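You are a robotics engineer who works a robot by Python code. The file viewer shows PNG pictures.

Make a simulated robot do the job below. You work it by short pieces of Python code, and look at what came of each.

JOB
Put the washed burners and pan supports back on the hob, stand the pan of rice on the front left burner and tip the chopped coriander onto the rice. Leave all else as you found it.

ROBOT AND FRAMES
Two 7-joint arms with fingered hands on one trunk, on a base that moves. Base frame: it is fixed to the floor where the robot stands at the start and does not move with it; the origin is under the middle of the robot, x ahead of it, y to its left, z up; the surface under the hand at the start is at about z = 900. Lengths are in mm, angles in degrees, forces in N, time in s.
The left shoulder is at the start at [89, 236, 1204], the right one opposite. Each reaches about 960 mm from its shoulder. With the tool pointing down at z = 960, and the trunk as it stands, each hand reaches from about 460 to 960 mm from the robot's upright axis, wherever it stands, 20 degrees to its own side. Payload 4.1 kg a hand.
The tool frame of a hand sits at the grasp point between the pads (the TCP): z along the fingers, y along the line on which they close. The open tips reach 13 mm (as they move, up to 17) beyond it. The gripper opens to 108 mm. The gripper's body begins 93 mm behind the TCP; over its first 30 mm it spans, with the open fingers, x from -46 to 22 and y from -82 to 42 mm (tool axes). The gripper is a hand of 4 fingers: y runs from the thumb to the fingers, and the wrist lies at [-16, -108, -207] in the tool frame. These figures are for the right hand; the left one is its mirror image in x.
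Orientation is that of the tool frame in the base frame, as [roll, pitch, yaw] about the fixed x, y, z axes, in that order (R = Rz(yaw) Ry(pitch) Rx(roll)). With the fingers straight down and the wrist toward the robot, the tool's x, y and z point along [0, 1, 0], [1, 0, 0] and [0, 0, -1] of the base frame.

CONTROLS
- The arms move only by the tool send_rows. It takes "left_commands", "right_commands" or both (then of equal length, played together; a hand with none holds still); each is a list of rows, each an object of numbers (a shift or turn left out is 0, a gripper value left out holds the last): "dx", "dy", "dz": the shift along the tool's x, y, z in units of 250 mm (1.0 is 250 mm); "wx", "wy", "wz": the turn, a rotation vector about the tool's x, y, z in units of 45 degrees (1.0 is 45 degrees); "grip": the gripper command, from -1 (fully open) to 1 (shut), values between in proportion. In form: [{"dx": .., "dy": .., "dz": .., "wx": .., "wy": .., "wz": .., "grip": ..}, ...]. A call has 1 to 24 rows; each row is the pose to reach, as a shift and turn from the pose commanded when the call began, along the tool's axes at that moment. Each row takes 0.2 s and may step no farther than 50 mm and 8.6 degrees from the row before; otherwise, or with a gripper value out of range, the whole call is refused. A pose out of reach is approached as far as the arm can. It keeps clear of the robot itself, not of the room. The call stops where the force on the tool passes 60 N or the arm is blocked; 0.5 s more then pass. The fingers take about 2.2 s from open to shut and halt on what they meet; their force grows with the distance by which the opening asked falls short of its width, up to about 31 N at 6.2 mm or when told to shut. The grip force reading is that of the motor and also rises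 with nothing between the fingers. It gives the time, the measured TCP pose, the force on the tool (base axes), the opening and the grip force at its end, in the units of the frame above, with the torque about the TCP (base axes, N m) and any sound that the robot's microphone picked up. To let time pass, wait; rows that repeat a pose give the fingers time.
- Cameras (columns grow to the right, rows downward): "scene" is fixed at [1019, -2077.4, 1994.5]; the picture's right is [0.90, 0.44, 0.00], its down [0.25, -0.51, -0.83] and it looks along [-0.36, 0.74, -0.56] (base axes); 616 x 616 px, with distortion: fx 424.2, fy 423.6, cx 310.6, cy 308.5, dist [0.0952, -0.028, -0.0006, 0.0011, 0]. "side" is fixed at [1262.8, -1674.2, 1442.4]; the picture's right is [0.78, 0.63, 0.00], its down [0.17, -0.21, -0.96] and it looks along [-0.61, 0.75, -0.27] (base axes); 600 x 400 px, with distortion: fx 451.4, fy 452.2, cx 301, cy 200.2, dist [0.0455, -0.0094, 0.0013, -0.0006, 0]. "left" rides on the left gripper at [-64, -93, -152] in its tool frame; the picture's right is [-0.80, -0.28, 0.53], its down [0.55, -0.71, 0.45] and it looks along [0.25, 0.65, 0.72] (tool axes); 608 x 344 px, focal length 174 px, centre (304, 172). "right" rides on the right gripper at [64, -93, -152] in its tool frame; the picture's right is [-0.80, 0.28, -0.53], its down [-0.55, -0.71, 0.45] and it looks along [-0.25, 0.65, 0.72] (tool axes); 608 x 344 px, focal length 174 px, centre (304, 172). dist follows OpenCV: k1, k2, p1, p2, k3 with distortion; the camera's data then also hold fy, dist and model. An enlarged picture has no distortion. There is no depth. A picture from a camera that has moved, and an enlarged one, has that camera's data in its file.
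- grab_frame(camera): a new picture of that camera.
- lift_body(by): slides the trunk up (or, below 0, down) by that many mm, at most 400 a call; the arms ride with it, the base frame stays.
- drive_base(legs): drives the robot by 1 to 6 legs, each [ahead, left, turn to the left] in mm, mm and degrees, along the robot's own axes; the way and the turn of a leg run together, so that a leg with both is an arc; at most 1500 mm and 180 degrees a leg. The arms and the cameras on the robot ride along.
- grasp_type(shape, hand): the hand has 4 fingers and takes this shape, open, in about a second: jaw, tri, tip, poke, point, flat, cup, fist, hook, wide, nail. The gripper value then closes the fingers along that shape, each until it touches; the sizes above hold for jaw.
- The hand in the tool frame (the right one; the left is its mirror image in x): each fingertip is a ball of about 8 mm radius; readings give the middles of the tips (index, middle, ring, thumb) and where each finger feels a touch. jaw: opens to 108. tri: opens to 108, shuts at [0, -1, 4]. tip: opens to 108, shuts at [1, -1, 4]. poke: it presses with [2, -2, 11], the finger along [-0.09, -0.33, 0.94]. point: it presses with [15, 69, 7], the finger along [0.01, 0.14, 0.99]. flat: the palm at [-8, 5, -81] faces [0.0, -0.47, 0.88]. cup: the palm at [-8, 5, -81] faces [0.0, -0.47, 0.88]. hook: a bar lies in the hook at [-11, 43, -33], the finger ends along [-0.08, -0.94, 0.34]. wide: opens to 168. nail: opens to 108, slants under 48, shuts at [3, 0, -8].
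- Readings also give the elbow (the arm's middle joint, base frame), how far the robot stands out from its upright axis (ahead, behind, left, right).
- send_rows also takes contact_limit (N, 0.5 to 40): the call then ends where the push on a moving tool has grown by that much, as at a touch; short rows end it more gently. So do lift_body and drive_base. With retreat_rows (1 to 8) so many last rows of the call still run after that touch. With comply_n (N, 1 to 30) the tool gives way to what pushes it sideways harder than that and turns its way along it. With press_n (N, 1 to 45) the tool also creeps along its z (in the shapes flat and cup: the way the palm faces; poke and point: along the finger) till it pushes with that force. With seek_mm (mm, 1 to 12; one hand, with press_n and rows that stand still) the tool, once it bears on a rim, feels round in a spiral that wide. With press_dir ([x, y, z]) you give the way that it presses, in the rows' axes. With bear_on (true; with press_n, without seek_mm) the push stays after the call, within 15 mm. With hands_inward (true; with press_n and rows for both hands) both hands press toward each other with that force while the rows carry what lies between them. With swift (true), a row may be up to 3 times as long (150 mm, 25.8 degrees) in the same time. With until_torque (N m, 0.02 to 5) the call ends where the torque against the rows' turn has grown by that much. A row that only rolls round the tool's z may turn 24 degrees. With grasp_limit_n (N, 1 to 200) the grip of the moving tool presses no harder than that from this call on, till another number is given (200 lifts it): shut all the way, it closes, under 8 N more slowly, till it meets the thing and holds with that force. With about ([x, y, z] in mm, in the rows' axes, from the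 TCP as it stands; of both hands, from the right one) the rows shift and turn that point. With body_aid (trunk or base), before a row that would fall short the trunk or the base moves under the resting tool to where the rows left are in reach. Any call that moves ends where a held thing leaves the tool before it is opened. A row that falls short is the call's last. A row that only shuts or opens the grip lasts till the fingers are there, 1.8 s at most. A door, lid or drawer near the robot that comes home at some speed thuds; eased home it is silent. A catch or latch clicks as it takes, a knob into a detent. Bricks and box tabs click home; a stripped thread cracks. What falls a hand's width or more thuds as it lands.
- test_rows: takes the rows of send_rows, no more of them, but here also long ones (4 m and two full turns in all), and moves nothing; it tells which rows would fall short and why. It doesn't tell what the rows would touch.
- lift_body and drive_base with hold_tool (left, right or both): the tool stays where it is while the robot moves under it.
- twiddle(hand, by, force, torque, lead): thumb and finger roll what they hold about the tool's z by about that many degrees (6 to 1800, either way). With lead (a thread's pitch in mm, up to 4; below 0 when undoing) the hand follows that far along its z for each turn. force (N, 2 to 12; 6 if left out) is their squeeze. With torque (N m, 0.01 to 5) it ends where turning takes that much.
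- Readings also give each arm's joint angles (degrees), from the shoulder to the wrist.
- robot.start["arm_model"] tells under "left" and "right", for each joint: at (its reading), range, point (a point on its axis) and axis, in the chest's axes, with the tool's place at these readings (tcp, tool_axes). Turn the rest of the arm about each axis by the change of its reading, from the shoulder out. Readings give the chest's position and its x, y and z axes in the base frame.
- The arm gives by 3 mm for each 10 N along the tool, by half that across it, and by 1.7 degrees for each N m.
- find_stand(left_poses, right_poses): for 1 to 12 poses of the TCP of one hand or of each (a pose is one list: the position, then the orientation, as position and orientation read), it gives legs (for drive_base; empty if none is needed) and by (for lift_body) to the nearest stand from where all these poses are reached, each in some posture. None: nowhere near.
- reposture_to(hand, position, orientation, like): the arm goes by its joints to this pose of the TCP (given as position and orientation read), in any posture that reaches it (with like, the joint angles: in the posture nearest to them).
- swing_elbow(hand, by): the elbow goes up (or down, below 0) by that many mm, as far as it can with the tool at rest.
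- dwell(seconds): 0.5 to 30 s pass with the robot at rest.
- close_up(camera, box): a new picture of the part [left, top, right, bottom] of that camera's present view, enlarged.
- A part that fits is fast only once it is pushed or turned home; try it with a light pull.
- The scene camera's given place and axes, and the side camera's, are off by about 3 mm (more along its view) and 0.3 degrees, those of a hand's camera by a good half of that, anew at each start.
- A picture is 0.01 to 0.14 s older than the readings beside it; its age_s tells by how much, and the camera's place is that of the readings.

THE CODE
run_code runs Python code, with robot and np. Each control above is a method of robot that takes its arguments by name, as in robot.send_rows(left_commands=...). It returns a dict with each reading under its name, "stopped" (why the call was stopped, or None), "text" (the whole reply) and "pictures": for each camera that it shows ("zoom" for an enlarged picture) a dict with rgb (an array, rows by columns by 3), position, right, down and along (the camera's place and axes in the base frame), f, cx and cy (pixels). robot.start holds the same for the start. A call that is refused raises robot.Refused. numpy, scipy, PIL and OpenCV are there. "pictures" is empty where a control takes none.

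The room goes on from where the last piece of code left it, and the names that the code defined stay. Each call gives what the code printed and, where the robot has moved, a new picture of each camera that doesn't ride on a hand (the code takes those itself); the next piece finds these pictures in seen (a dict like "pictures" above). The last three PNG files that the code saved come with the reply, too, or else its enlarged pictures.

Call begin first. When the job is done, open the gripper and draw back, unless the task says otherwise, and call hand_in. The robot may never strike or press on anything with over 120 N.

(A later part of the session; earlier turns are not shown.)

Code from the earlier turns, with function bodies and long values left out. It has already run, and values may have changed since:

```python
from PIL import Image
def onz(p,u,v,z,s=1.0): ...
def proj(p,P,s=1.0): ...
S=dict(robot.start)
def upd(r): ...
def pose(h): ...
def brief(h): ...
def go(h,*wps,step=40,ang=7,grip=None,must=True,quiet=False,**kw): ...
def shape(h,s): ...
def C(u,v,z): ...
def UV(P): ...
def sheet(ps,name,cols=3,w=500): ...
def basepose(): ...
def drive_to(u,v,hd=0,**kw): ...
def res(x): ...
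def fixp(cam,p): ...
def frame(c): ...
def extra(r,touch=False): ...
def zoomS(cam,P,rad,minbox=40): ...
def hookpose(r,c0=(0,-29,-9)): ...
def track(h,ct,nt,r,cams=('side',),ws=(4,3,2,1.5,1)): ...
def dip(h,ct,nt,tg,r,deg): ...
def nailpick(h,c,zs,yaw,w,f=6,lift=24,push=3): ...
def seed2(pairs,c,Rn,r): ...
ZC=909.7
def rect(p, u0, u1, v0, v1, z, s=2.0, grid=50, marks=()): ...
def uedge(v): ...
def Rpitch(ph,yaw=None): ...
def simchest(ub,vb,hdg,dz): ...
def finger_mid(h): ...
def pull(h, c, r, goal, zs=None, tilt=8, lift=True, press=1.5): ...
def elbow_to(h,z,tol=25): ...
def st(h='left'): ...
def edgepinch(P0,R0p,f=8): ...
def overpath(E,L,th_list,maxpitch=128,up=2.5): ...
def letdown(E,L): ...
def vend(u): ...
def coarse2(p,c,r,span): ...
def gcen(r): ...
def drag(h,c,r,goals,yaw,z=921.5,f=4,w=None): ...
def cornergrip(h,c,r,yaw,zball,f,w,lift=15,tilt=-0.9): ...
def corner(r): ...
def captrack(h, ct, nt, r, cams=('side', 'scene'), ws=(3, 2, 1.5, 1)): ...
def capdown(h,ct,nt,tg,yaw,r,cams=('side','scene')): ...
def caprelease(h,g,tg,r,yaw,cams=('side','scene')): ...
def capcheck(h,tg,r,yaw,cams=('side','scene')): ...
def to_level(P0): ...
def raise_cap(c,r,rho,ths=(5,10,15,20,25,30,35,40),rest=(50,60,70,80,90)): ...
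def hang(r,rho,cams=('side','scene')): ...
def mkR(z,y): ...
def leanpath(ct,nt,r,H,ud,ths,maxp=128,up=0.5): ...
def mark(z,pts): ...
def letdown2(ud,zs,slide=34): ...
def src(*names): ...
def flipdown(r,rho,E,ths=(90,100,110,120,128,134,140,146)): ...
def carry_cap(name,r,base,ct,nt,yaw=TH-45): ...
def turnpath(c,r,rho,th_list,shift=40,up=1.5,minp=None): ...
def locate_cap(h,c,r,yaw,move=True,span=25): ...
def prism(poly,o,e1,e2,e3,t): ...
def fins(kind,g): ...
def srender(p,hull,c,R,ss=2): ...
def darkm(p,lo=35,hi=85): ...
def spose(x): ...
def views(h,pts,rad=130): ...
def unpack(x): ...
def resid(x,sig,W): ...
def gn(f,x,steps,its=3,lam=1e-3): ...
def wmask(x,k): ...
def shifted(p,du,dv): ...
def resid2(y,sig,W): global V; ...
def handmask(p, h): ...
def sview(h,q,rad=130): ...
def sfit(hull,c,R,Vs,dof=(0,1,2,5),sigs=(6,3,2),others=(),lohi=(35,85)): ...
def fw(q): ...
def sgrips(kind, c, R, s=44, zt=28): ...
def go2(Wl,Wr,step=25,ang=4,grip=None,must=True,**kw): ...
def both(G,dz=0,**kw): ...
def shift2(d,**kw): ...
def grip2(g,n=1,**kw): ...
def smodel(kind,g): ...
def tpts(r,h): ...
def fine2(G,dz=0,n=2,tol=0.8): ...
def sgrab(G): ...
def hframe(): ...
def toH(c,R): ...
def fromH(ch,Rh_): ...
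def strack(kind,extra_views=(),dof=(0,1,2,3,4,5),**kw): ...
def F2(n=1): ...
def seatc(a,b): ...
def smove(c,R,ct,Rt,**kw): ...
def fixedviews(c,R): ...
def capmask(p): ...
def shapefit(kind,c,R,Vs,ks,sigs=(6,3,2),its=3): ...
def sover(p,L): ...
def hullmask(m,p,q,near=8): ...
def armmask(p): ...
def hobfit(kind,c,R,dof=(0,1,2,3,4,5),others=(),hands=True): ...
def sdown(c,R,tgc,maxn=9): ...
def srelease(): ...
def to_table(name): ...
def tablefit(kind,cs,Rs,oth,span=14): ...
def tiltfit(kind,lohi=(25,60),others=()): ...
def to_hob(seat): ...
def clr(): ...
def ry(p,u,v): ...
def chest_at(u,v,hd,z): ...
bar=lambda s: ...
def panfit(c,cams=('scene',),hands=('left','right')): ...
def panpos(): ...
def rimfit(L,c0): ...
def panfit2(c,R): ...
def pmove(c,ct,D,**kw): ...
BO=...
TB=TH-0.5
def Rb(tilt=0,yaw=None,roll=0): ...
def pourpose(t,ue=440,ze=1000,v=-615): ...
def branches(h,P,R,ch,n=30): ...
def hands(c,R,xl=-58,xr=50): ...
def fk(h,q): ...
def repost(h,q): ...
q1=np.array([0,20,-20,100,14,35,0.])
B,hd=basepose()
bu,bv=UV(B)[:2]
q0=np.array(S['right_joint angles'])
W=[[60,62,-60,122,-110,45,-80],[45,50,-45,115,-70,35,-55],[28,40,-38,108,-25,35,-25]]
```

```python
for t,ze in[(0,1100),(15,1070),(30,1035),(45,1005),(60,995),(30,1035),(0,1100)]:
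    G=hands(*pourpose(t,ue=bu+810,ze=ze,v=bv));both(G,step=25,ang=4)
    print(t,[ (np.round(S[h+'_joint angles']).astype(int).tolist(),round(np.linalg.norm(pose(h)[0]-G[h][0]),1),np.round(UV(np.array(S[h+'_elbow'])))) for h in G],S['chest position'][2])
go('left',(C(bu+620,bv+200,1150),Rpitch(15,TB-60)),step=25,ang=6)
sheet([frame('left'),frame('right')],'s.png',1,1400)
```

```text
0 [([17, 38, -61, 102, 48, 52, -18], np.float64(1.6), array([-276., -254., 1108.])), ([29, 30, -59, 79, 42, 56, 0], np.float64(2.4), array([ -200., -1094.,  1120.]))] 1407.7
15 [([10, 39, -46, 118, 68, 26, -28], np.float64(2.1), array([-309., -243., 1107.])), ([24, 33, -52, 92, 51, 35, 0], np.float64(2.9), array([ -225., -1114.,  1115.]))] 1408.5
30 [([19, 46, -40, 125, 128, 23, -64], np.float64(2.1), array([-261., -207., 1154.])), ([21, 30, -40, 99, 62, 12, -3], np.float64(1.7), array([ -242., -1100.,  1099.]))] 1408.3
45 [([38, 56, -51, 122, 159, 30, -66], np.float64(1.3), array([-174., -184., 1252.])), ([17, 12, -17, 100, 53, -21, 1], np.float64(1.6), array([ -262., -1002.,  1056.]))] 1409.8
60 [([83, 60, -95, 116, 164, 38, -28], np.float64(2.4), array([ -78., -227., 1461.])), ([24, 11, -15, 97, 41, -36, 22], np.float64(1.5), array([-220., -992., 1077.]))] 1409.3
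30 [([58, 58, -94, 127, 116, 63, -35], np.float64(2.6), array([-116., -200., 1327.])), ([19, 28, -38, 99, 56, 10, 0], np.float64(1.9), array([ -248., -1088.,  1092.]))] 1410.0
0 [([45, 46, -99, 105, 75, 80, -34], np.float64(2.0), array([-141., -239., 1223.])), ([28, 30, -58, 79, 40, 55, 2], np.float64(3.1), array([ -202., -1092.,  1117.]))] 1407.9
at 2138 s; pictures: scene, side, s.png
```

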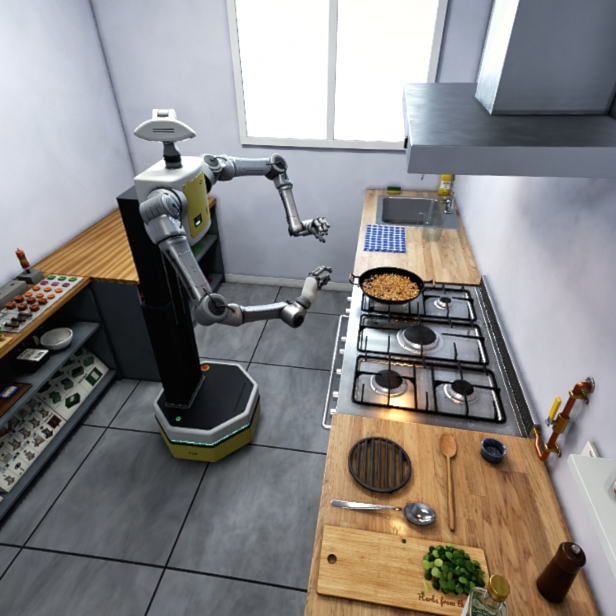

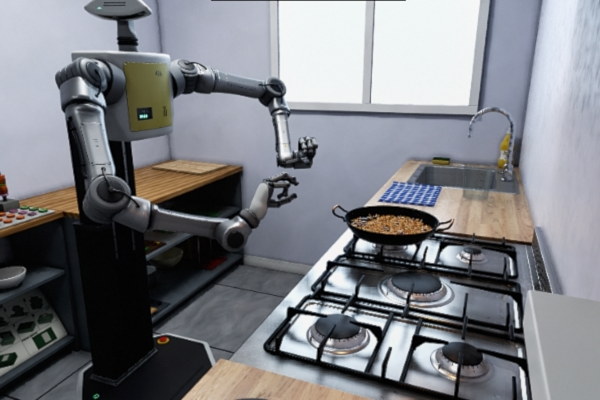

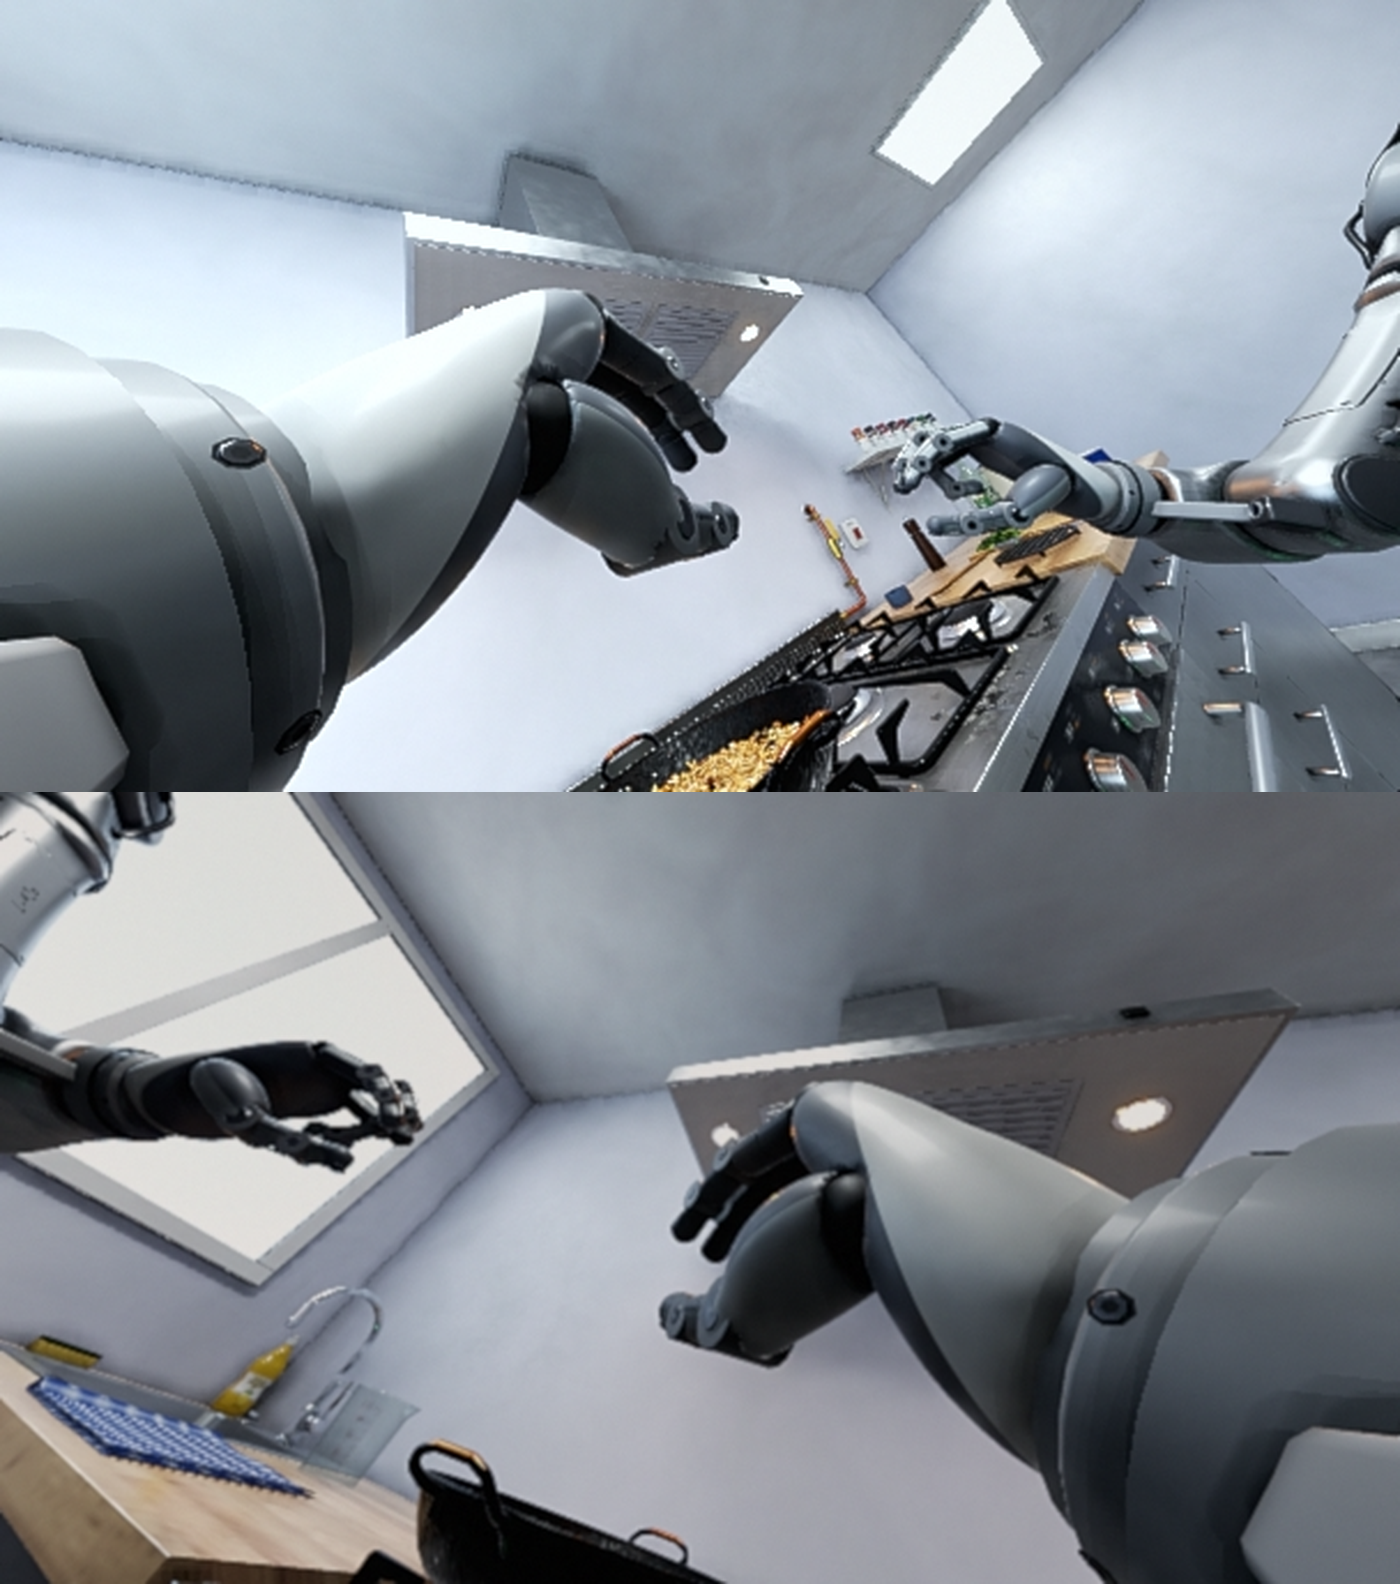

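```python
p=frame('left');k=608/1400
o,d=ry(p,868*k,292*k);oc,dc=UV(o),UV(d);print('corner',oc+dc*(860-oc[0])/dc[0])
print('floor',UV(onz(p,1350*k,655*k,0)),UV(onz(p,1395*k,655*k,0)))
go('left',(C(bu+600,bv+200,1150),Rpitch(10,TB-25)),step=25,ang=6);elbow_to('left',1120)
go('right',(C(bu+600,bv-200,1150),Rpitch(10,TB+25)),step=25,ang=6);elbow_to('right',1080)
print(S['stands out']);brief('left');brief('right')
```

```text
corner [  860.  -3294.4  2533.8]
floor [  379.9 -3130.9     0. ] [  282.8 -3091.2     0. ]
[623.0, 289.0, 578.0, 502.0]
left P [ 268.5 -433.6 1149.9] O [100.2   0.2  82.1] F [-0.8  0.6  0.4] T [0.0, -0.03, -0.02] w 21.4 gf 0.0 q [  2  44 -33 120  73  30 -41]
right P [ 391.7 -812.7 1150.4] O [100.1   0.4 132. ] F [0.1 0.1 0.1] T [0.01, 0.0, -0.02] w 23.4 gf 0.1 q [ -2  30 -24 119  53  18 -29]
at 2143 s; pictures: scene, side
```

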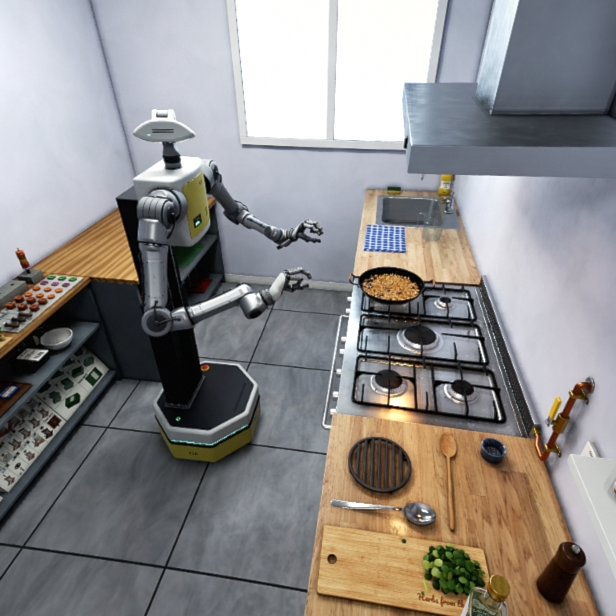

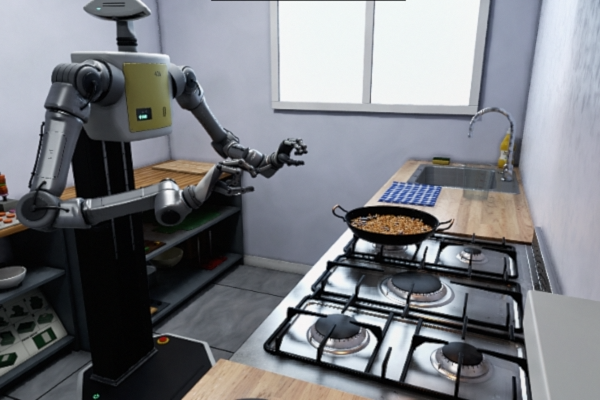

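```python
drive_to(-400,-1775,0)
r=upd(robot.lift_body(by=-100.));extra(r)
B,hd=basepose();bu,bv=UV(B)[:2]
go('left',(C(110,bv+280,1030),Rpitch(0,TB-30)),step=25,ang=6)
shape('right','poke')
go('right',(C(220,-1900,1080),Rpitch(45,TB+15)),(C(300,-1830,1050),Rpitch(78,TB+10)),step=25,ang=6)
brief('left');brief('right');print(UV(np.array(S['right_elbow'])),S['right_fingertips'],S['chest position'])
pr=frame('right');pl=frame('left')
sheet([pl,pr],'s.png',1,1400)
```

```text
base [ -385.6 -1802.8] 0.1
left P [  569.4 -1414.1  1028.3] O [90.  -0.2 77.3] F [ 0.2  0.  -0.4] T [-0.04, 0.0, -0.03] w 21.4 gf 0.0 q [ -5  57 -43 113  49  60 -16]
right P [  845.1 -1649.7  1050.6] O [168.3  -0.1 117.1] F [0.9 0.4 0. ] T [0.01, -0.01, -0.03] w 0.0 gf 0.1 q [ 41  13 -36 105   5 -88  42]
[  -33.7 -2072.1  1040. ] [[3.4, 0.0, 2.8], [-9.7, -4.1, -50.6], [-27.1, -7.7, -60.3], [5.7, -3.3, -44.0]] [182.3, -1832.9, 1307.6]
at 2158 s; pictures: scene, side, s.png
```

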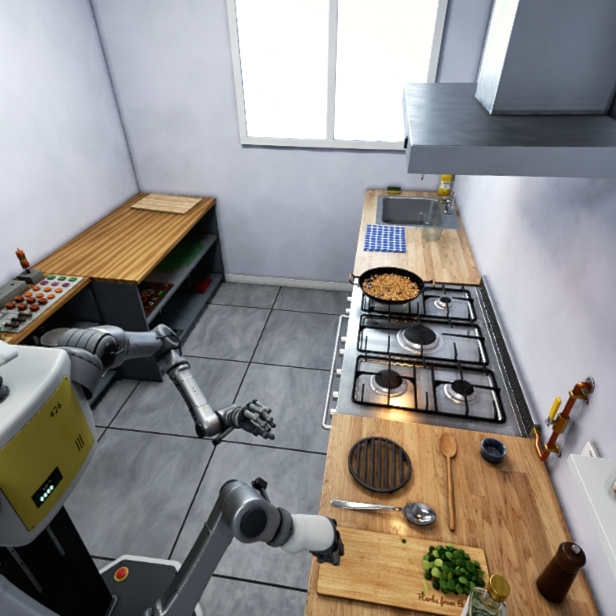

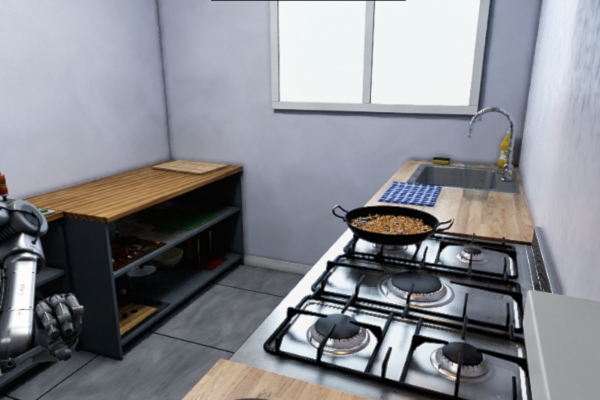

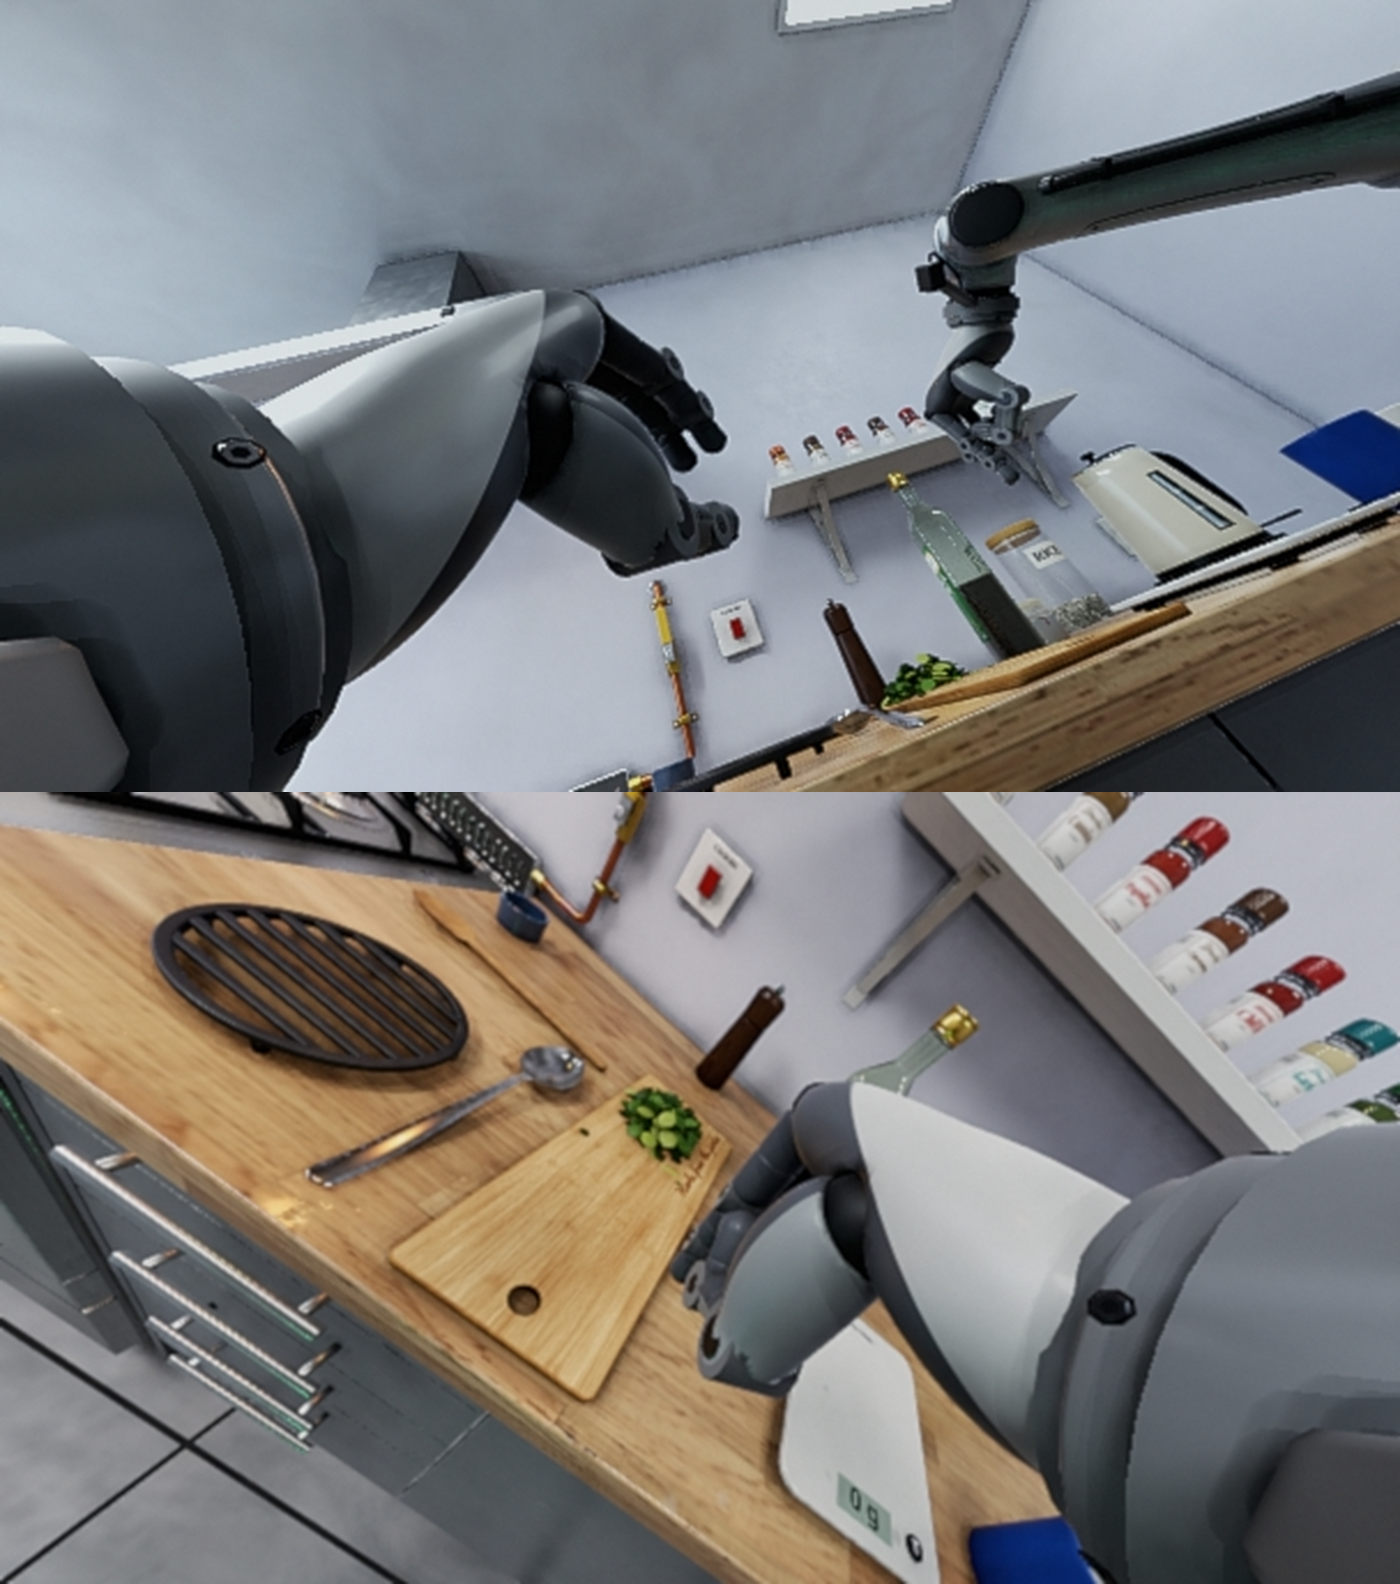

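```python
RP=Rpitch(80,TB+10)
def tipw(h,i=0): P,R=pose(h);return P+R@np.array(S[h+'_fingertips'][i])
TO=np.array([2.8,0,3.0])
def pk(T,R=None): R=RP if R is None else R;return (T-R@TO,R)
res={}
for name,(u,v,z) in dict(counter=(310,-1885,ZC),board=(350,-1800,ZC+12)).items():
    go('right',pk(C(u,v,ZC+60)),pk(C(u,v,z+8+8)),step=25)
    r=go('right',pk(C(u,v,z+8-6)),step=1,contact_limit=1.5,must=False)
    r=upd(robot.dwell(seconds=1));res[name]=tipw('right')
    print(name,UV(tipw('right')),S['right_contact_force'],[None if p is None else UV(p) for p in tpts(r,'right')])
    go('right',pk(C(u,v,ZC+60)),step=25)
go('right',pk(C(315,-1830,ZC+50)),step=25)
hz=zoomS('right',C(315,-1778,ZC+10),45)
sheet([hz,frame('right')],'s.png',2,950)
Image.fromarray(np.hstack([rect(hz,275,355,-1820,-1740,ZC+10,s=8,grid=10),rect(BO[0],275,355,-1820,-1740,ZC+10,s=8,grid=10)])).save('r.png')
```

```text
> stopped in row 11 (right hand): the force on the tool changed by as much as was asked; the commanded pose now lies on the row's line, as far along as the tool got
counter [  311.3 -1886.4   918.2] [0.1, 0.3, 1.3] [array([  315.8, -1882.6,   909.4]), None, None, None]
  > stopped in row 13 (right hand): the force on the tool changed by as much as was asked; the commanded pose now lies on the row's line, as far along as the tool got
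board [  353.5 -1800.9   926.4] [-0.4, 0.2, 0.7] [array([  355.7, -1798.5,   920. ]), None, None, None]
at 2173 s; pictures: scene, side, s.png, r.png
```

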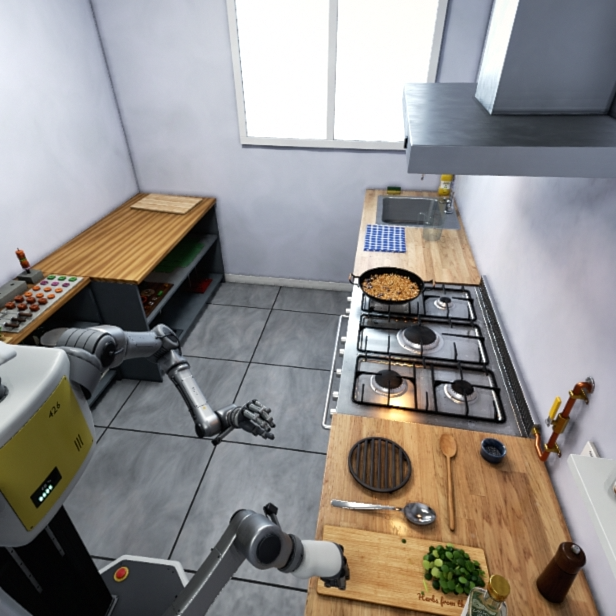

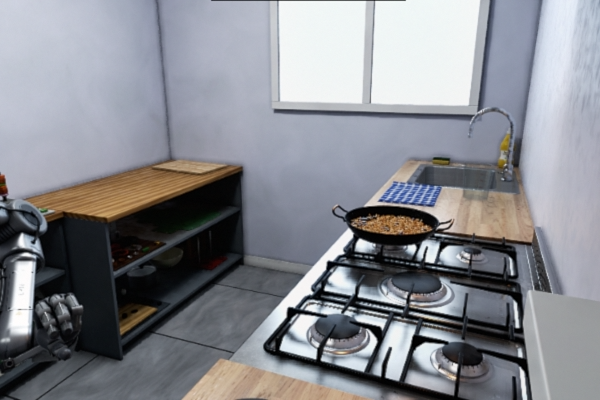

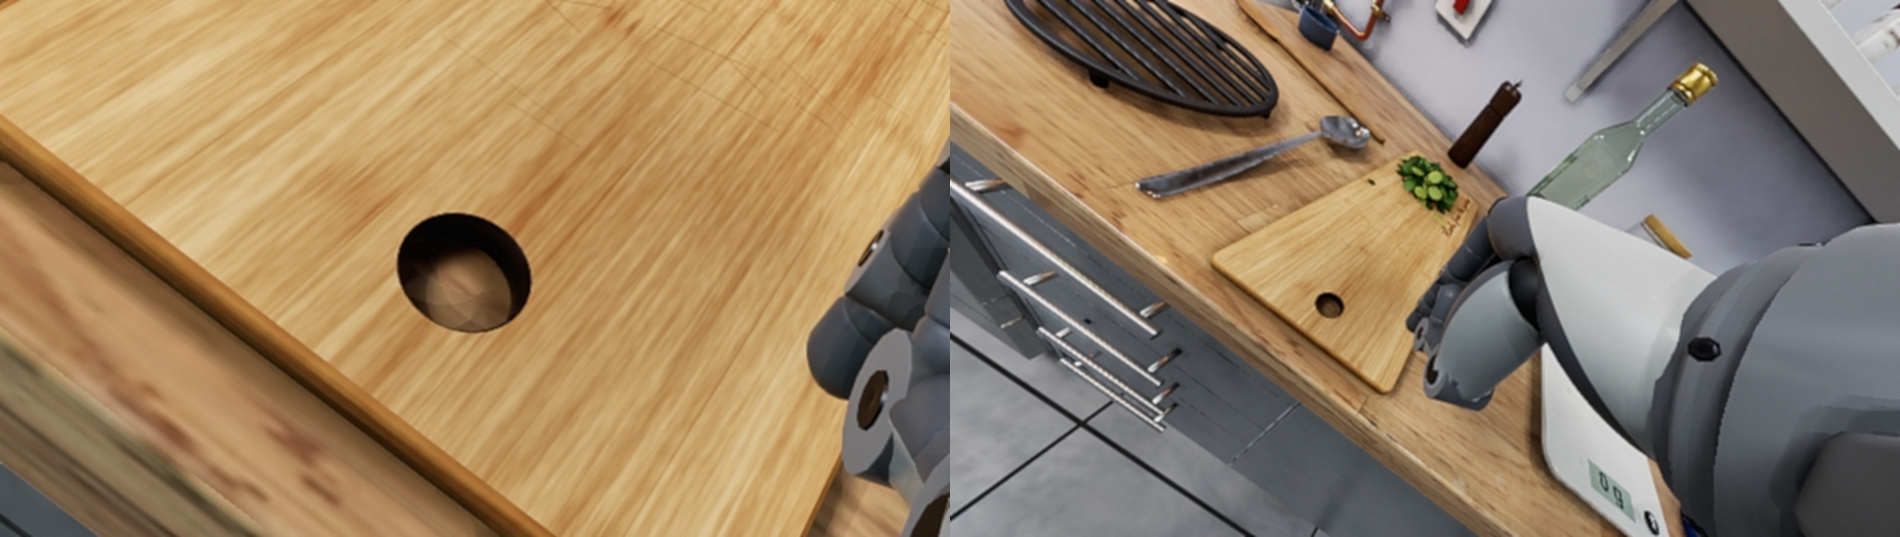

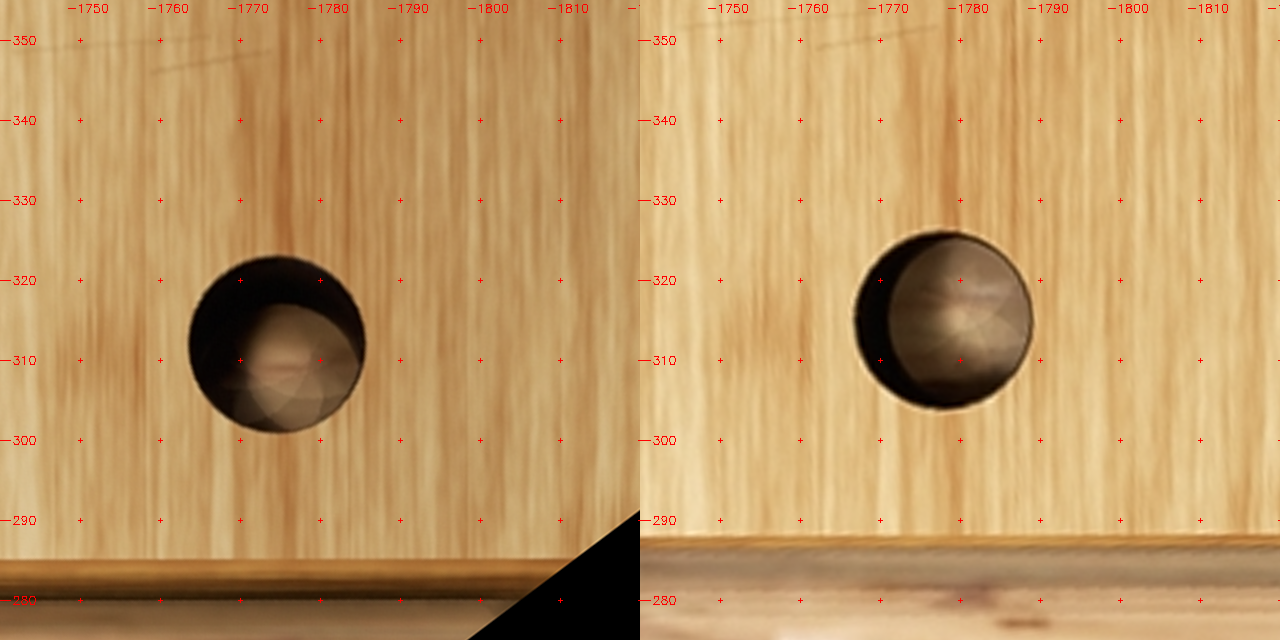

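```python
HOLE0=C(313,-1775.5,ZC+9)
go('right',pk(C(313,-1775.5,ZC+40)),pk(C(313,-1775.5,ZC+22)),step=15)
for i in range(2):
    e=C(313,-1775.5,ZC+22)-tipw('right');P,R=pose('right');go('right',(P+e,RP));print(UV(tipw('right')))
P,R=pose('right')
r=go('right',(P+[0,0,-16],RP),step=1,contact_limit=1.5,must=False)
r=upd(robot.dwell(seconds=1));print(UV(tipw('right')),S['right_contact_force'],[None if p is None else UV(p) for p in tpts(r,'right')])
sheet([zoomS('right',HOLE0,45),zoomS('left',HOLE0,70)],'s.png',2,950)
```

```text
[  312.4 -1776.7   931.5]
[  312.8 -1773.7   932.6]
  > stopped in row 16 (right hand): the force on the tool changed by as much as was asked; the commanded pose now lies on the row's line, as far along as the tool got
[  314.  -1773.8   916.8] [-0.1, -0.1, 1.1] [array([  316.7, -1769.9,   908.8]), None, None, None]
at 2181 s; pictures: scene, side, s.png
```

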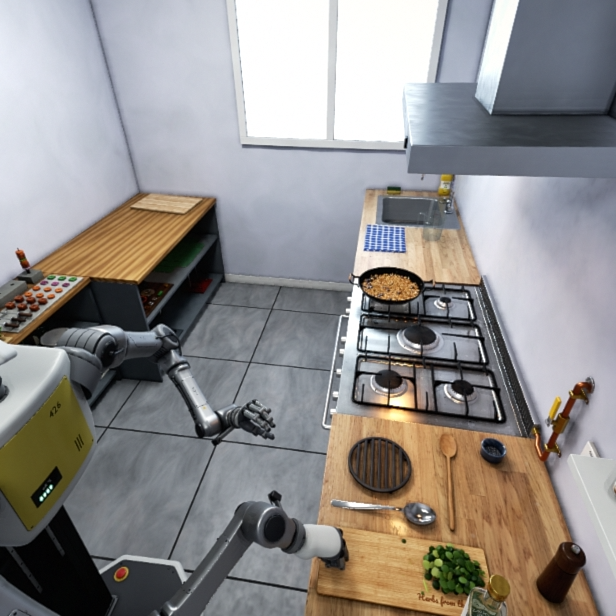

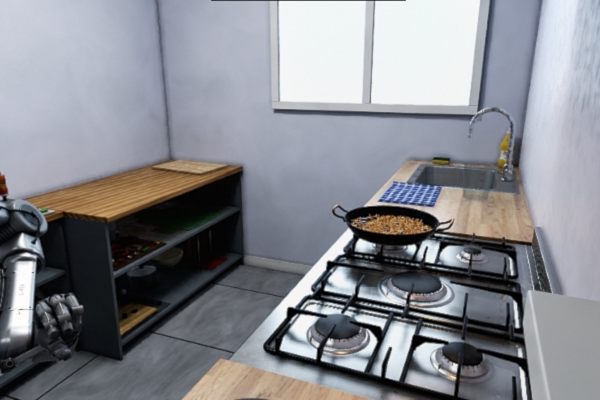

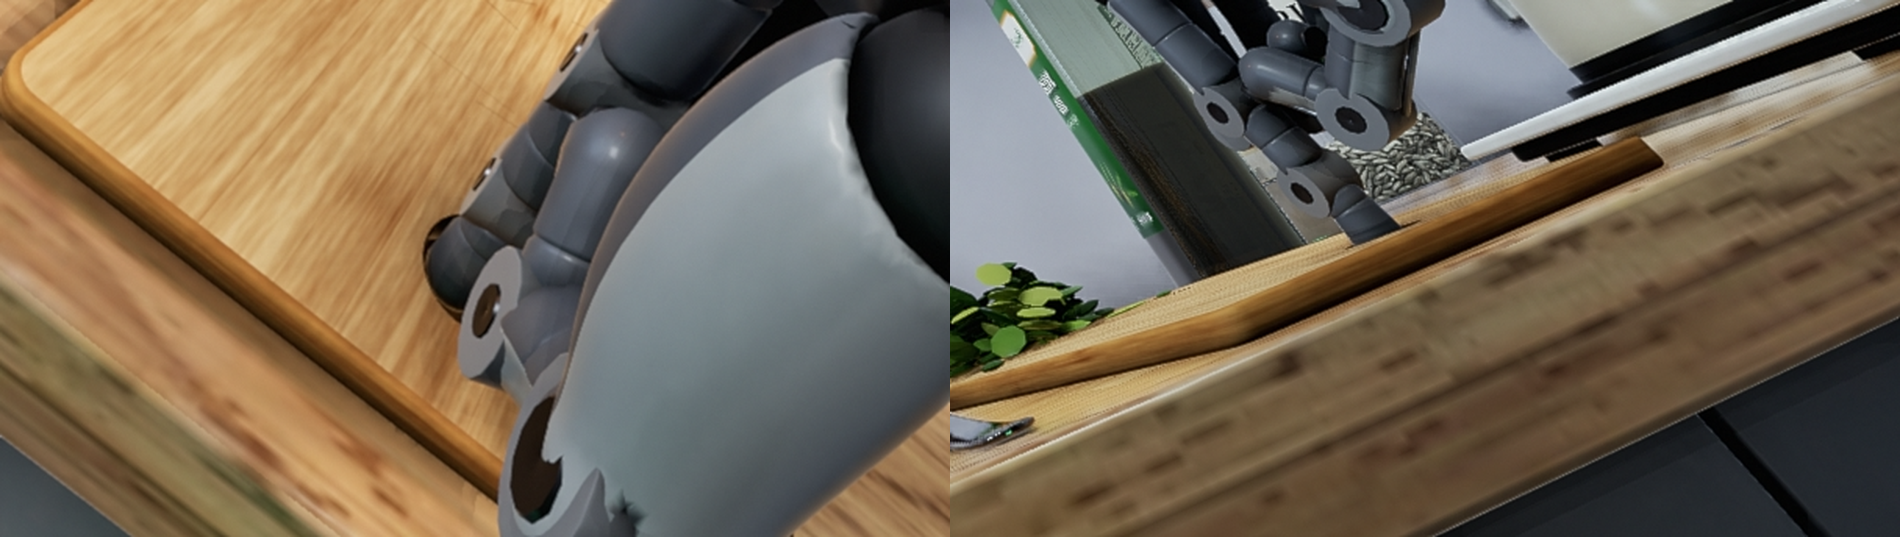

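```python
P,R=pose('right');Pz=P+[0,0,0.7]
go('right',(Pz+C(-6,-1,0),RP),step=1.5)
go('right',(Pz+C(-73,-1.5,0),RP),step=2.5)
r=upd(robot.dwell(seconds=1));print(UV(tipw('right')),S['right_mean force'],[None if p is None else UV(p) for p in tpts(r,'right')])
def btop(z=ZC+9.5,u0=0,u1=720,v0=-1900,v1=-1650,name='r.png',s=2.5):
    uv=proj(frame('scene'),np.array([C(u,v,z) for u in(u0,u1) for v in(v0,v1)]));lo=uv.min(0);hi=np.minimum(uv.max(0),616)
    p=fixp('scene',robot.close_up(camera='scene',box=[int(lo[0]),int(lo[1]),int(hi[0]),int(hi[1])])['pictures']['zoom'])
    im=rect(p,u0,u1,v0,v1,z,s=s);Image.fromarray(np.rot90(im,-1).copy()).save(name);return p
btop(u0=150)
sheet([frame('right'),zoomS('right',C(520,-1760,ZC+20),90)],'s.png',2,950)
```

```text
[  237.5 -1774.8   919.4] [0.55, 0.13, 0.0] [array([  230.9, -1774.4,   919. ]), None, None, None]
at 2189 s; pictures: scene, side, r.png, s.png
```

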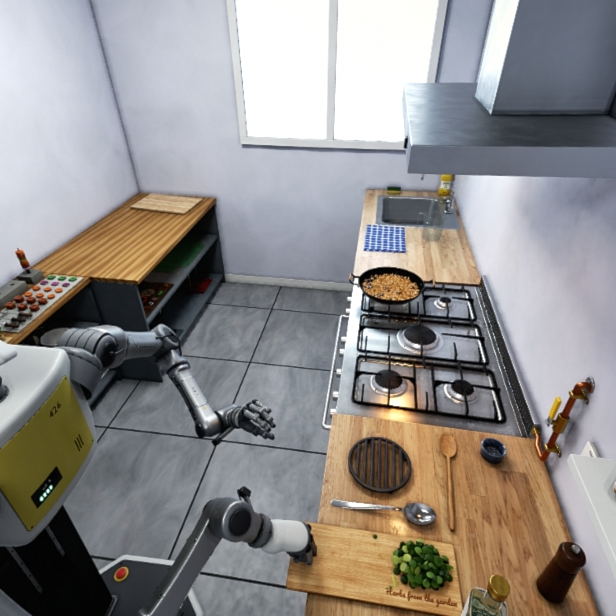

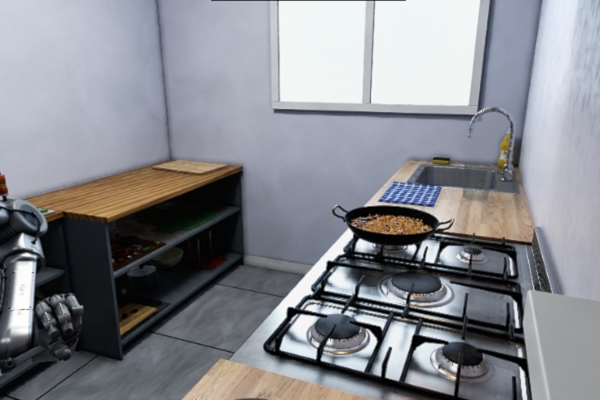

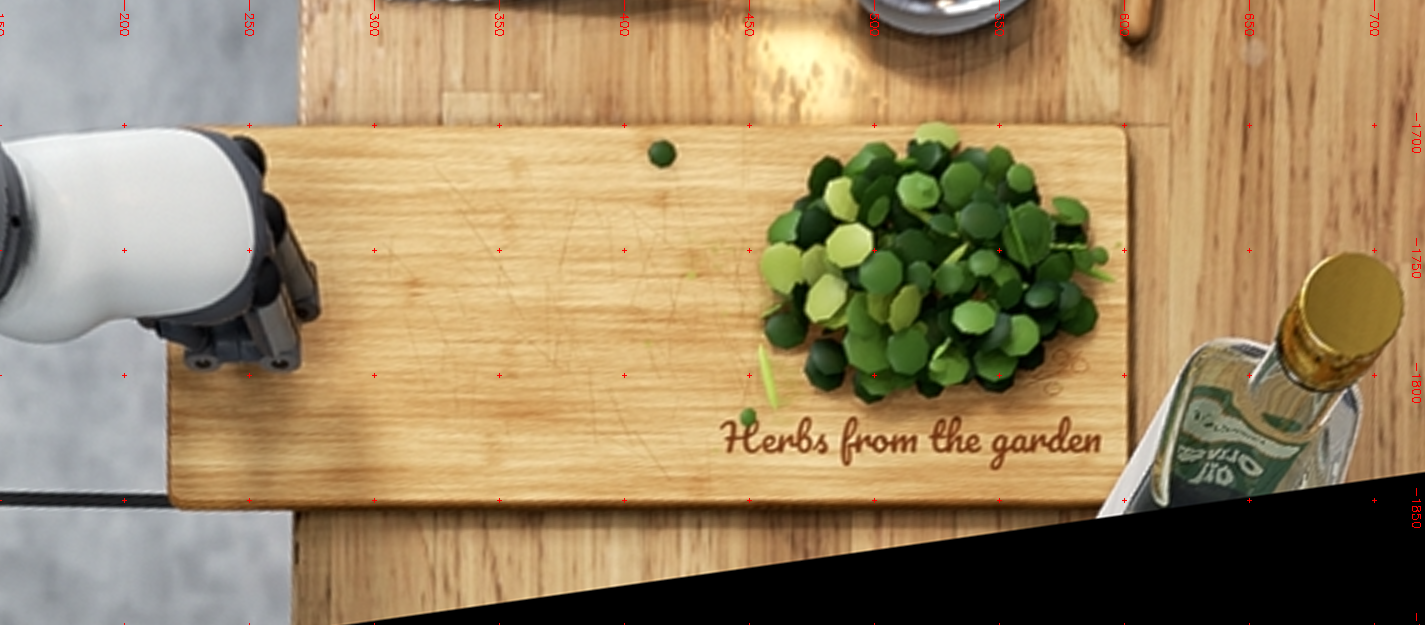

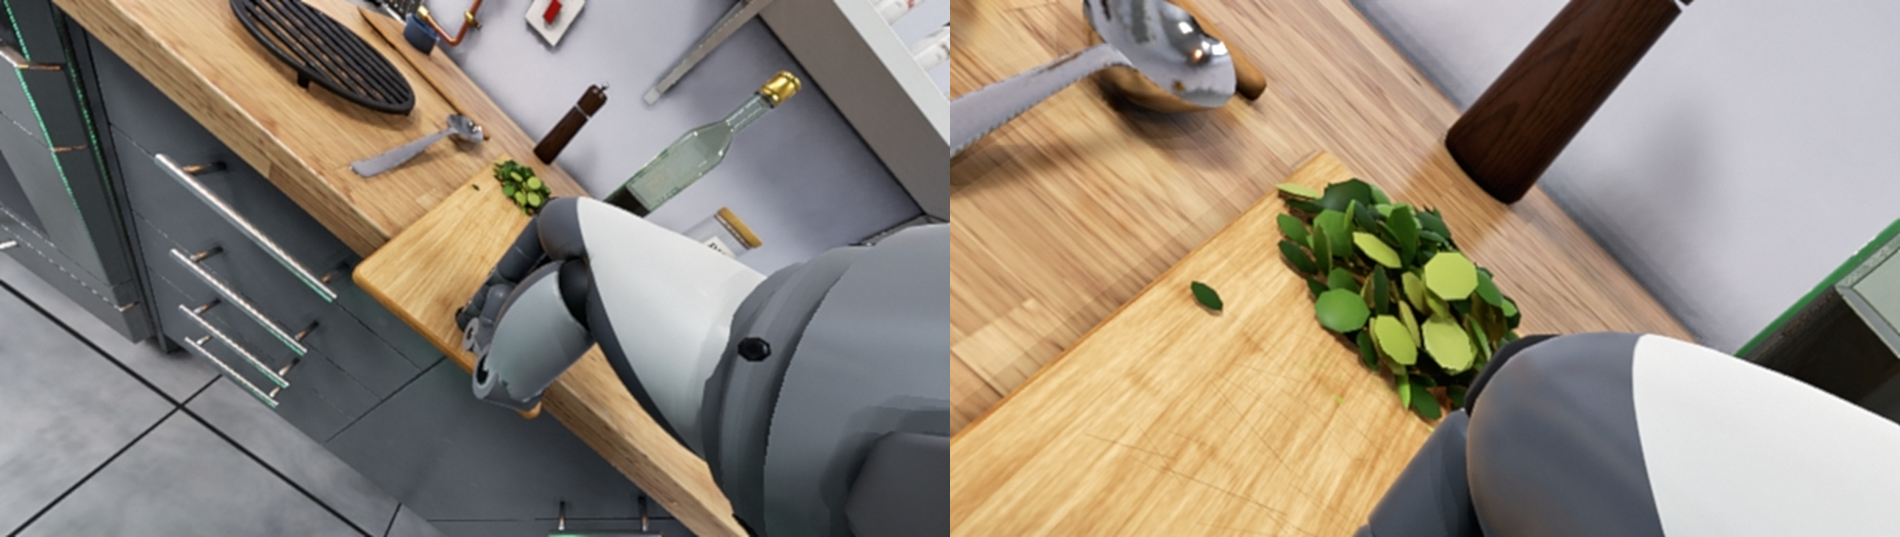

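```python
P,R=pose('right')
go('right',(P+C(-15,0,-2),RP),(P+C(-101,0,-2),RP),step=2.5)
r=upd(robot.dwell(seconds=1));print(UV(tipw('right')),S['right_mean force'],[None if p is None else UV(p) for p in tpts(r,'right')])
P,R=pose('right')
go('right',(P+C(2.5,0,0),RP),step=1.5)
P,R=pose('right')
go('right',(P+C(1,0,8),RP),(P+C(2,0,20),RP),step=2)
go('right',(P+C(-10,-20,90),RP),step=20)
pz=btop(u0=50,u1=600)
sheet([frame('right'),frame('left')],'s.png',2,950)
```

```text
[  138.5 -1776.    916.2] [1.65, 0.76, -0.36] [array([  132.2, -1775.9,   917. ]), None, None, None]
at 2205 s; pictures: scene, side, r.png, s.png
```

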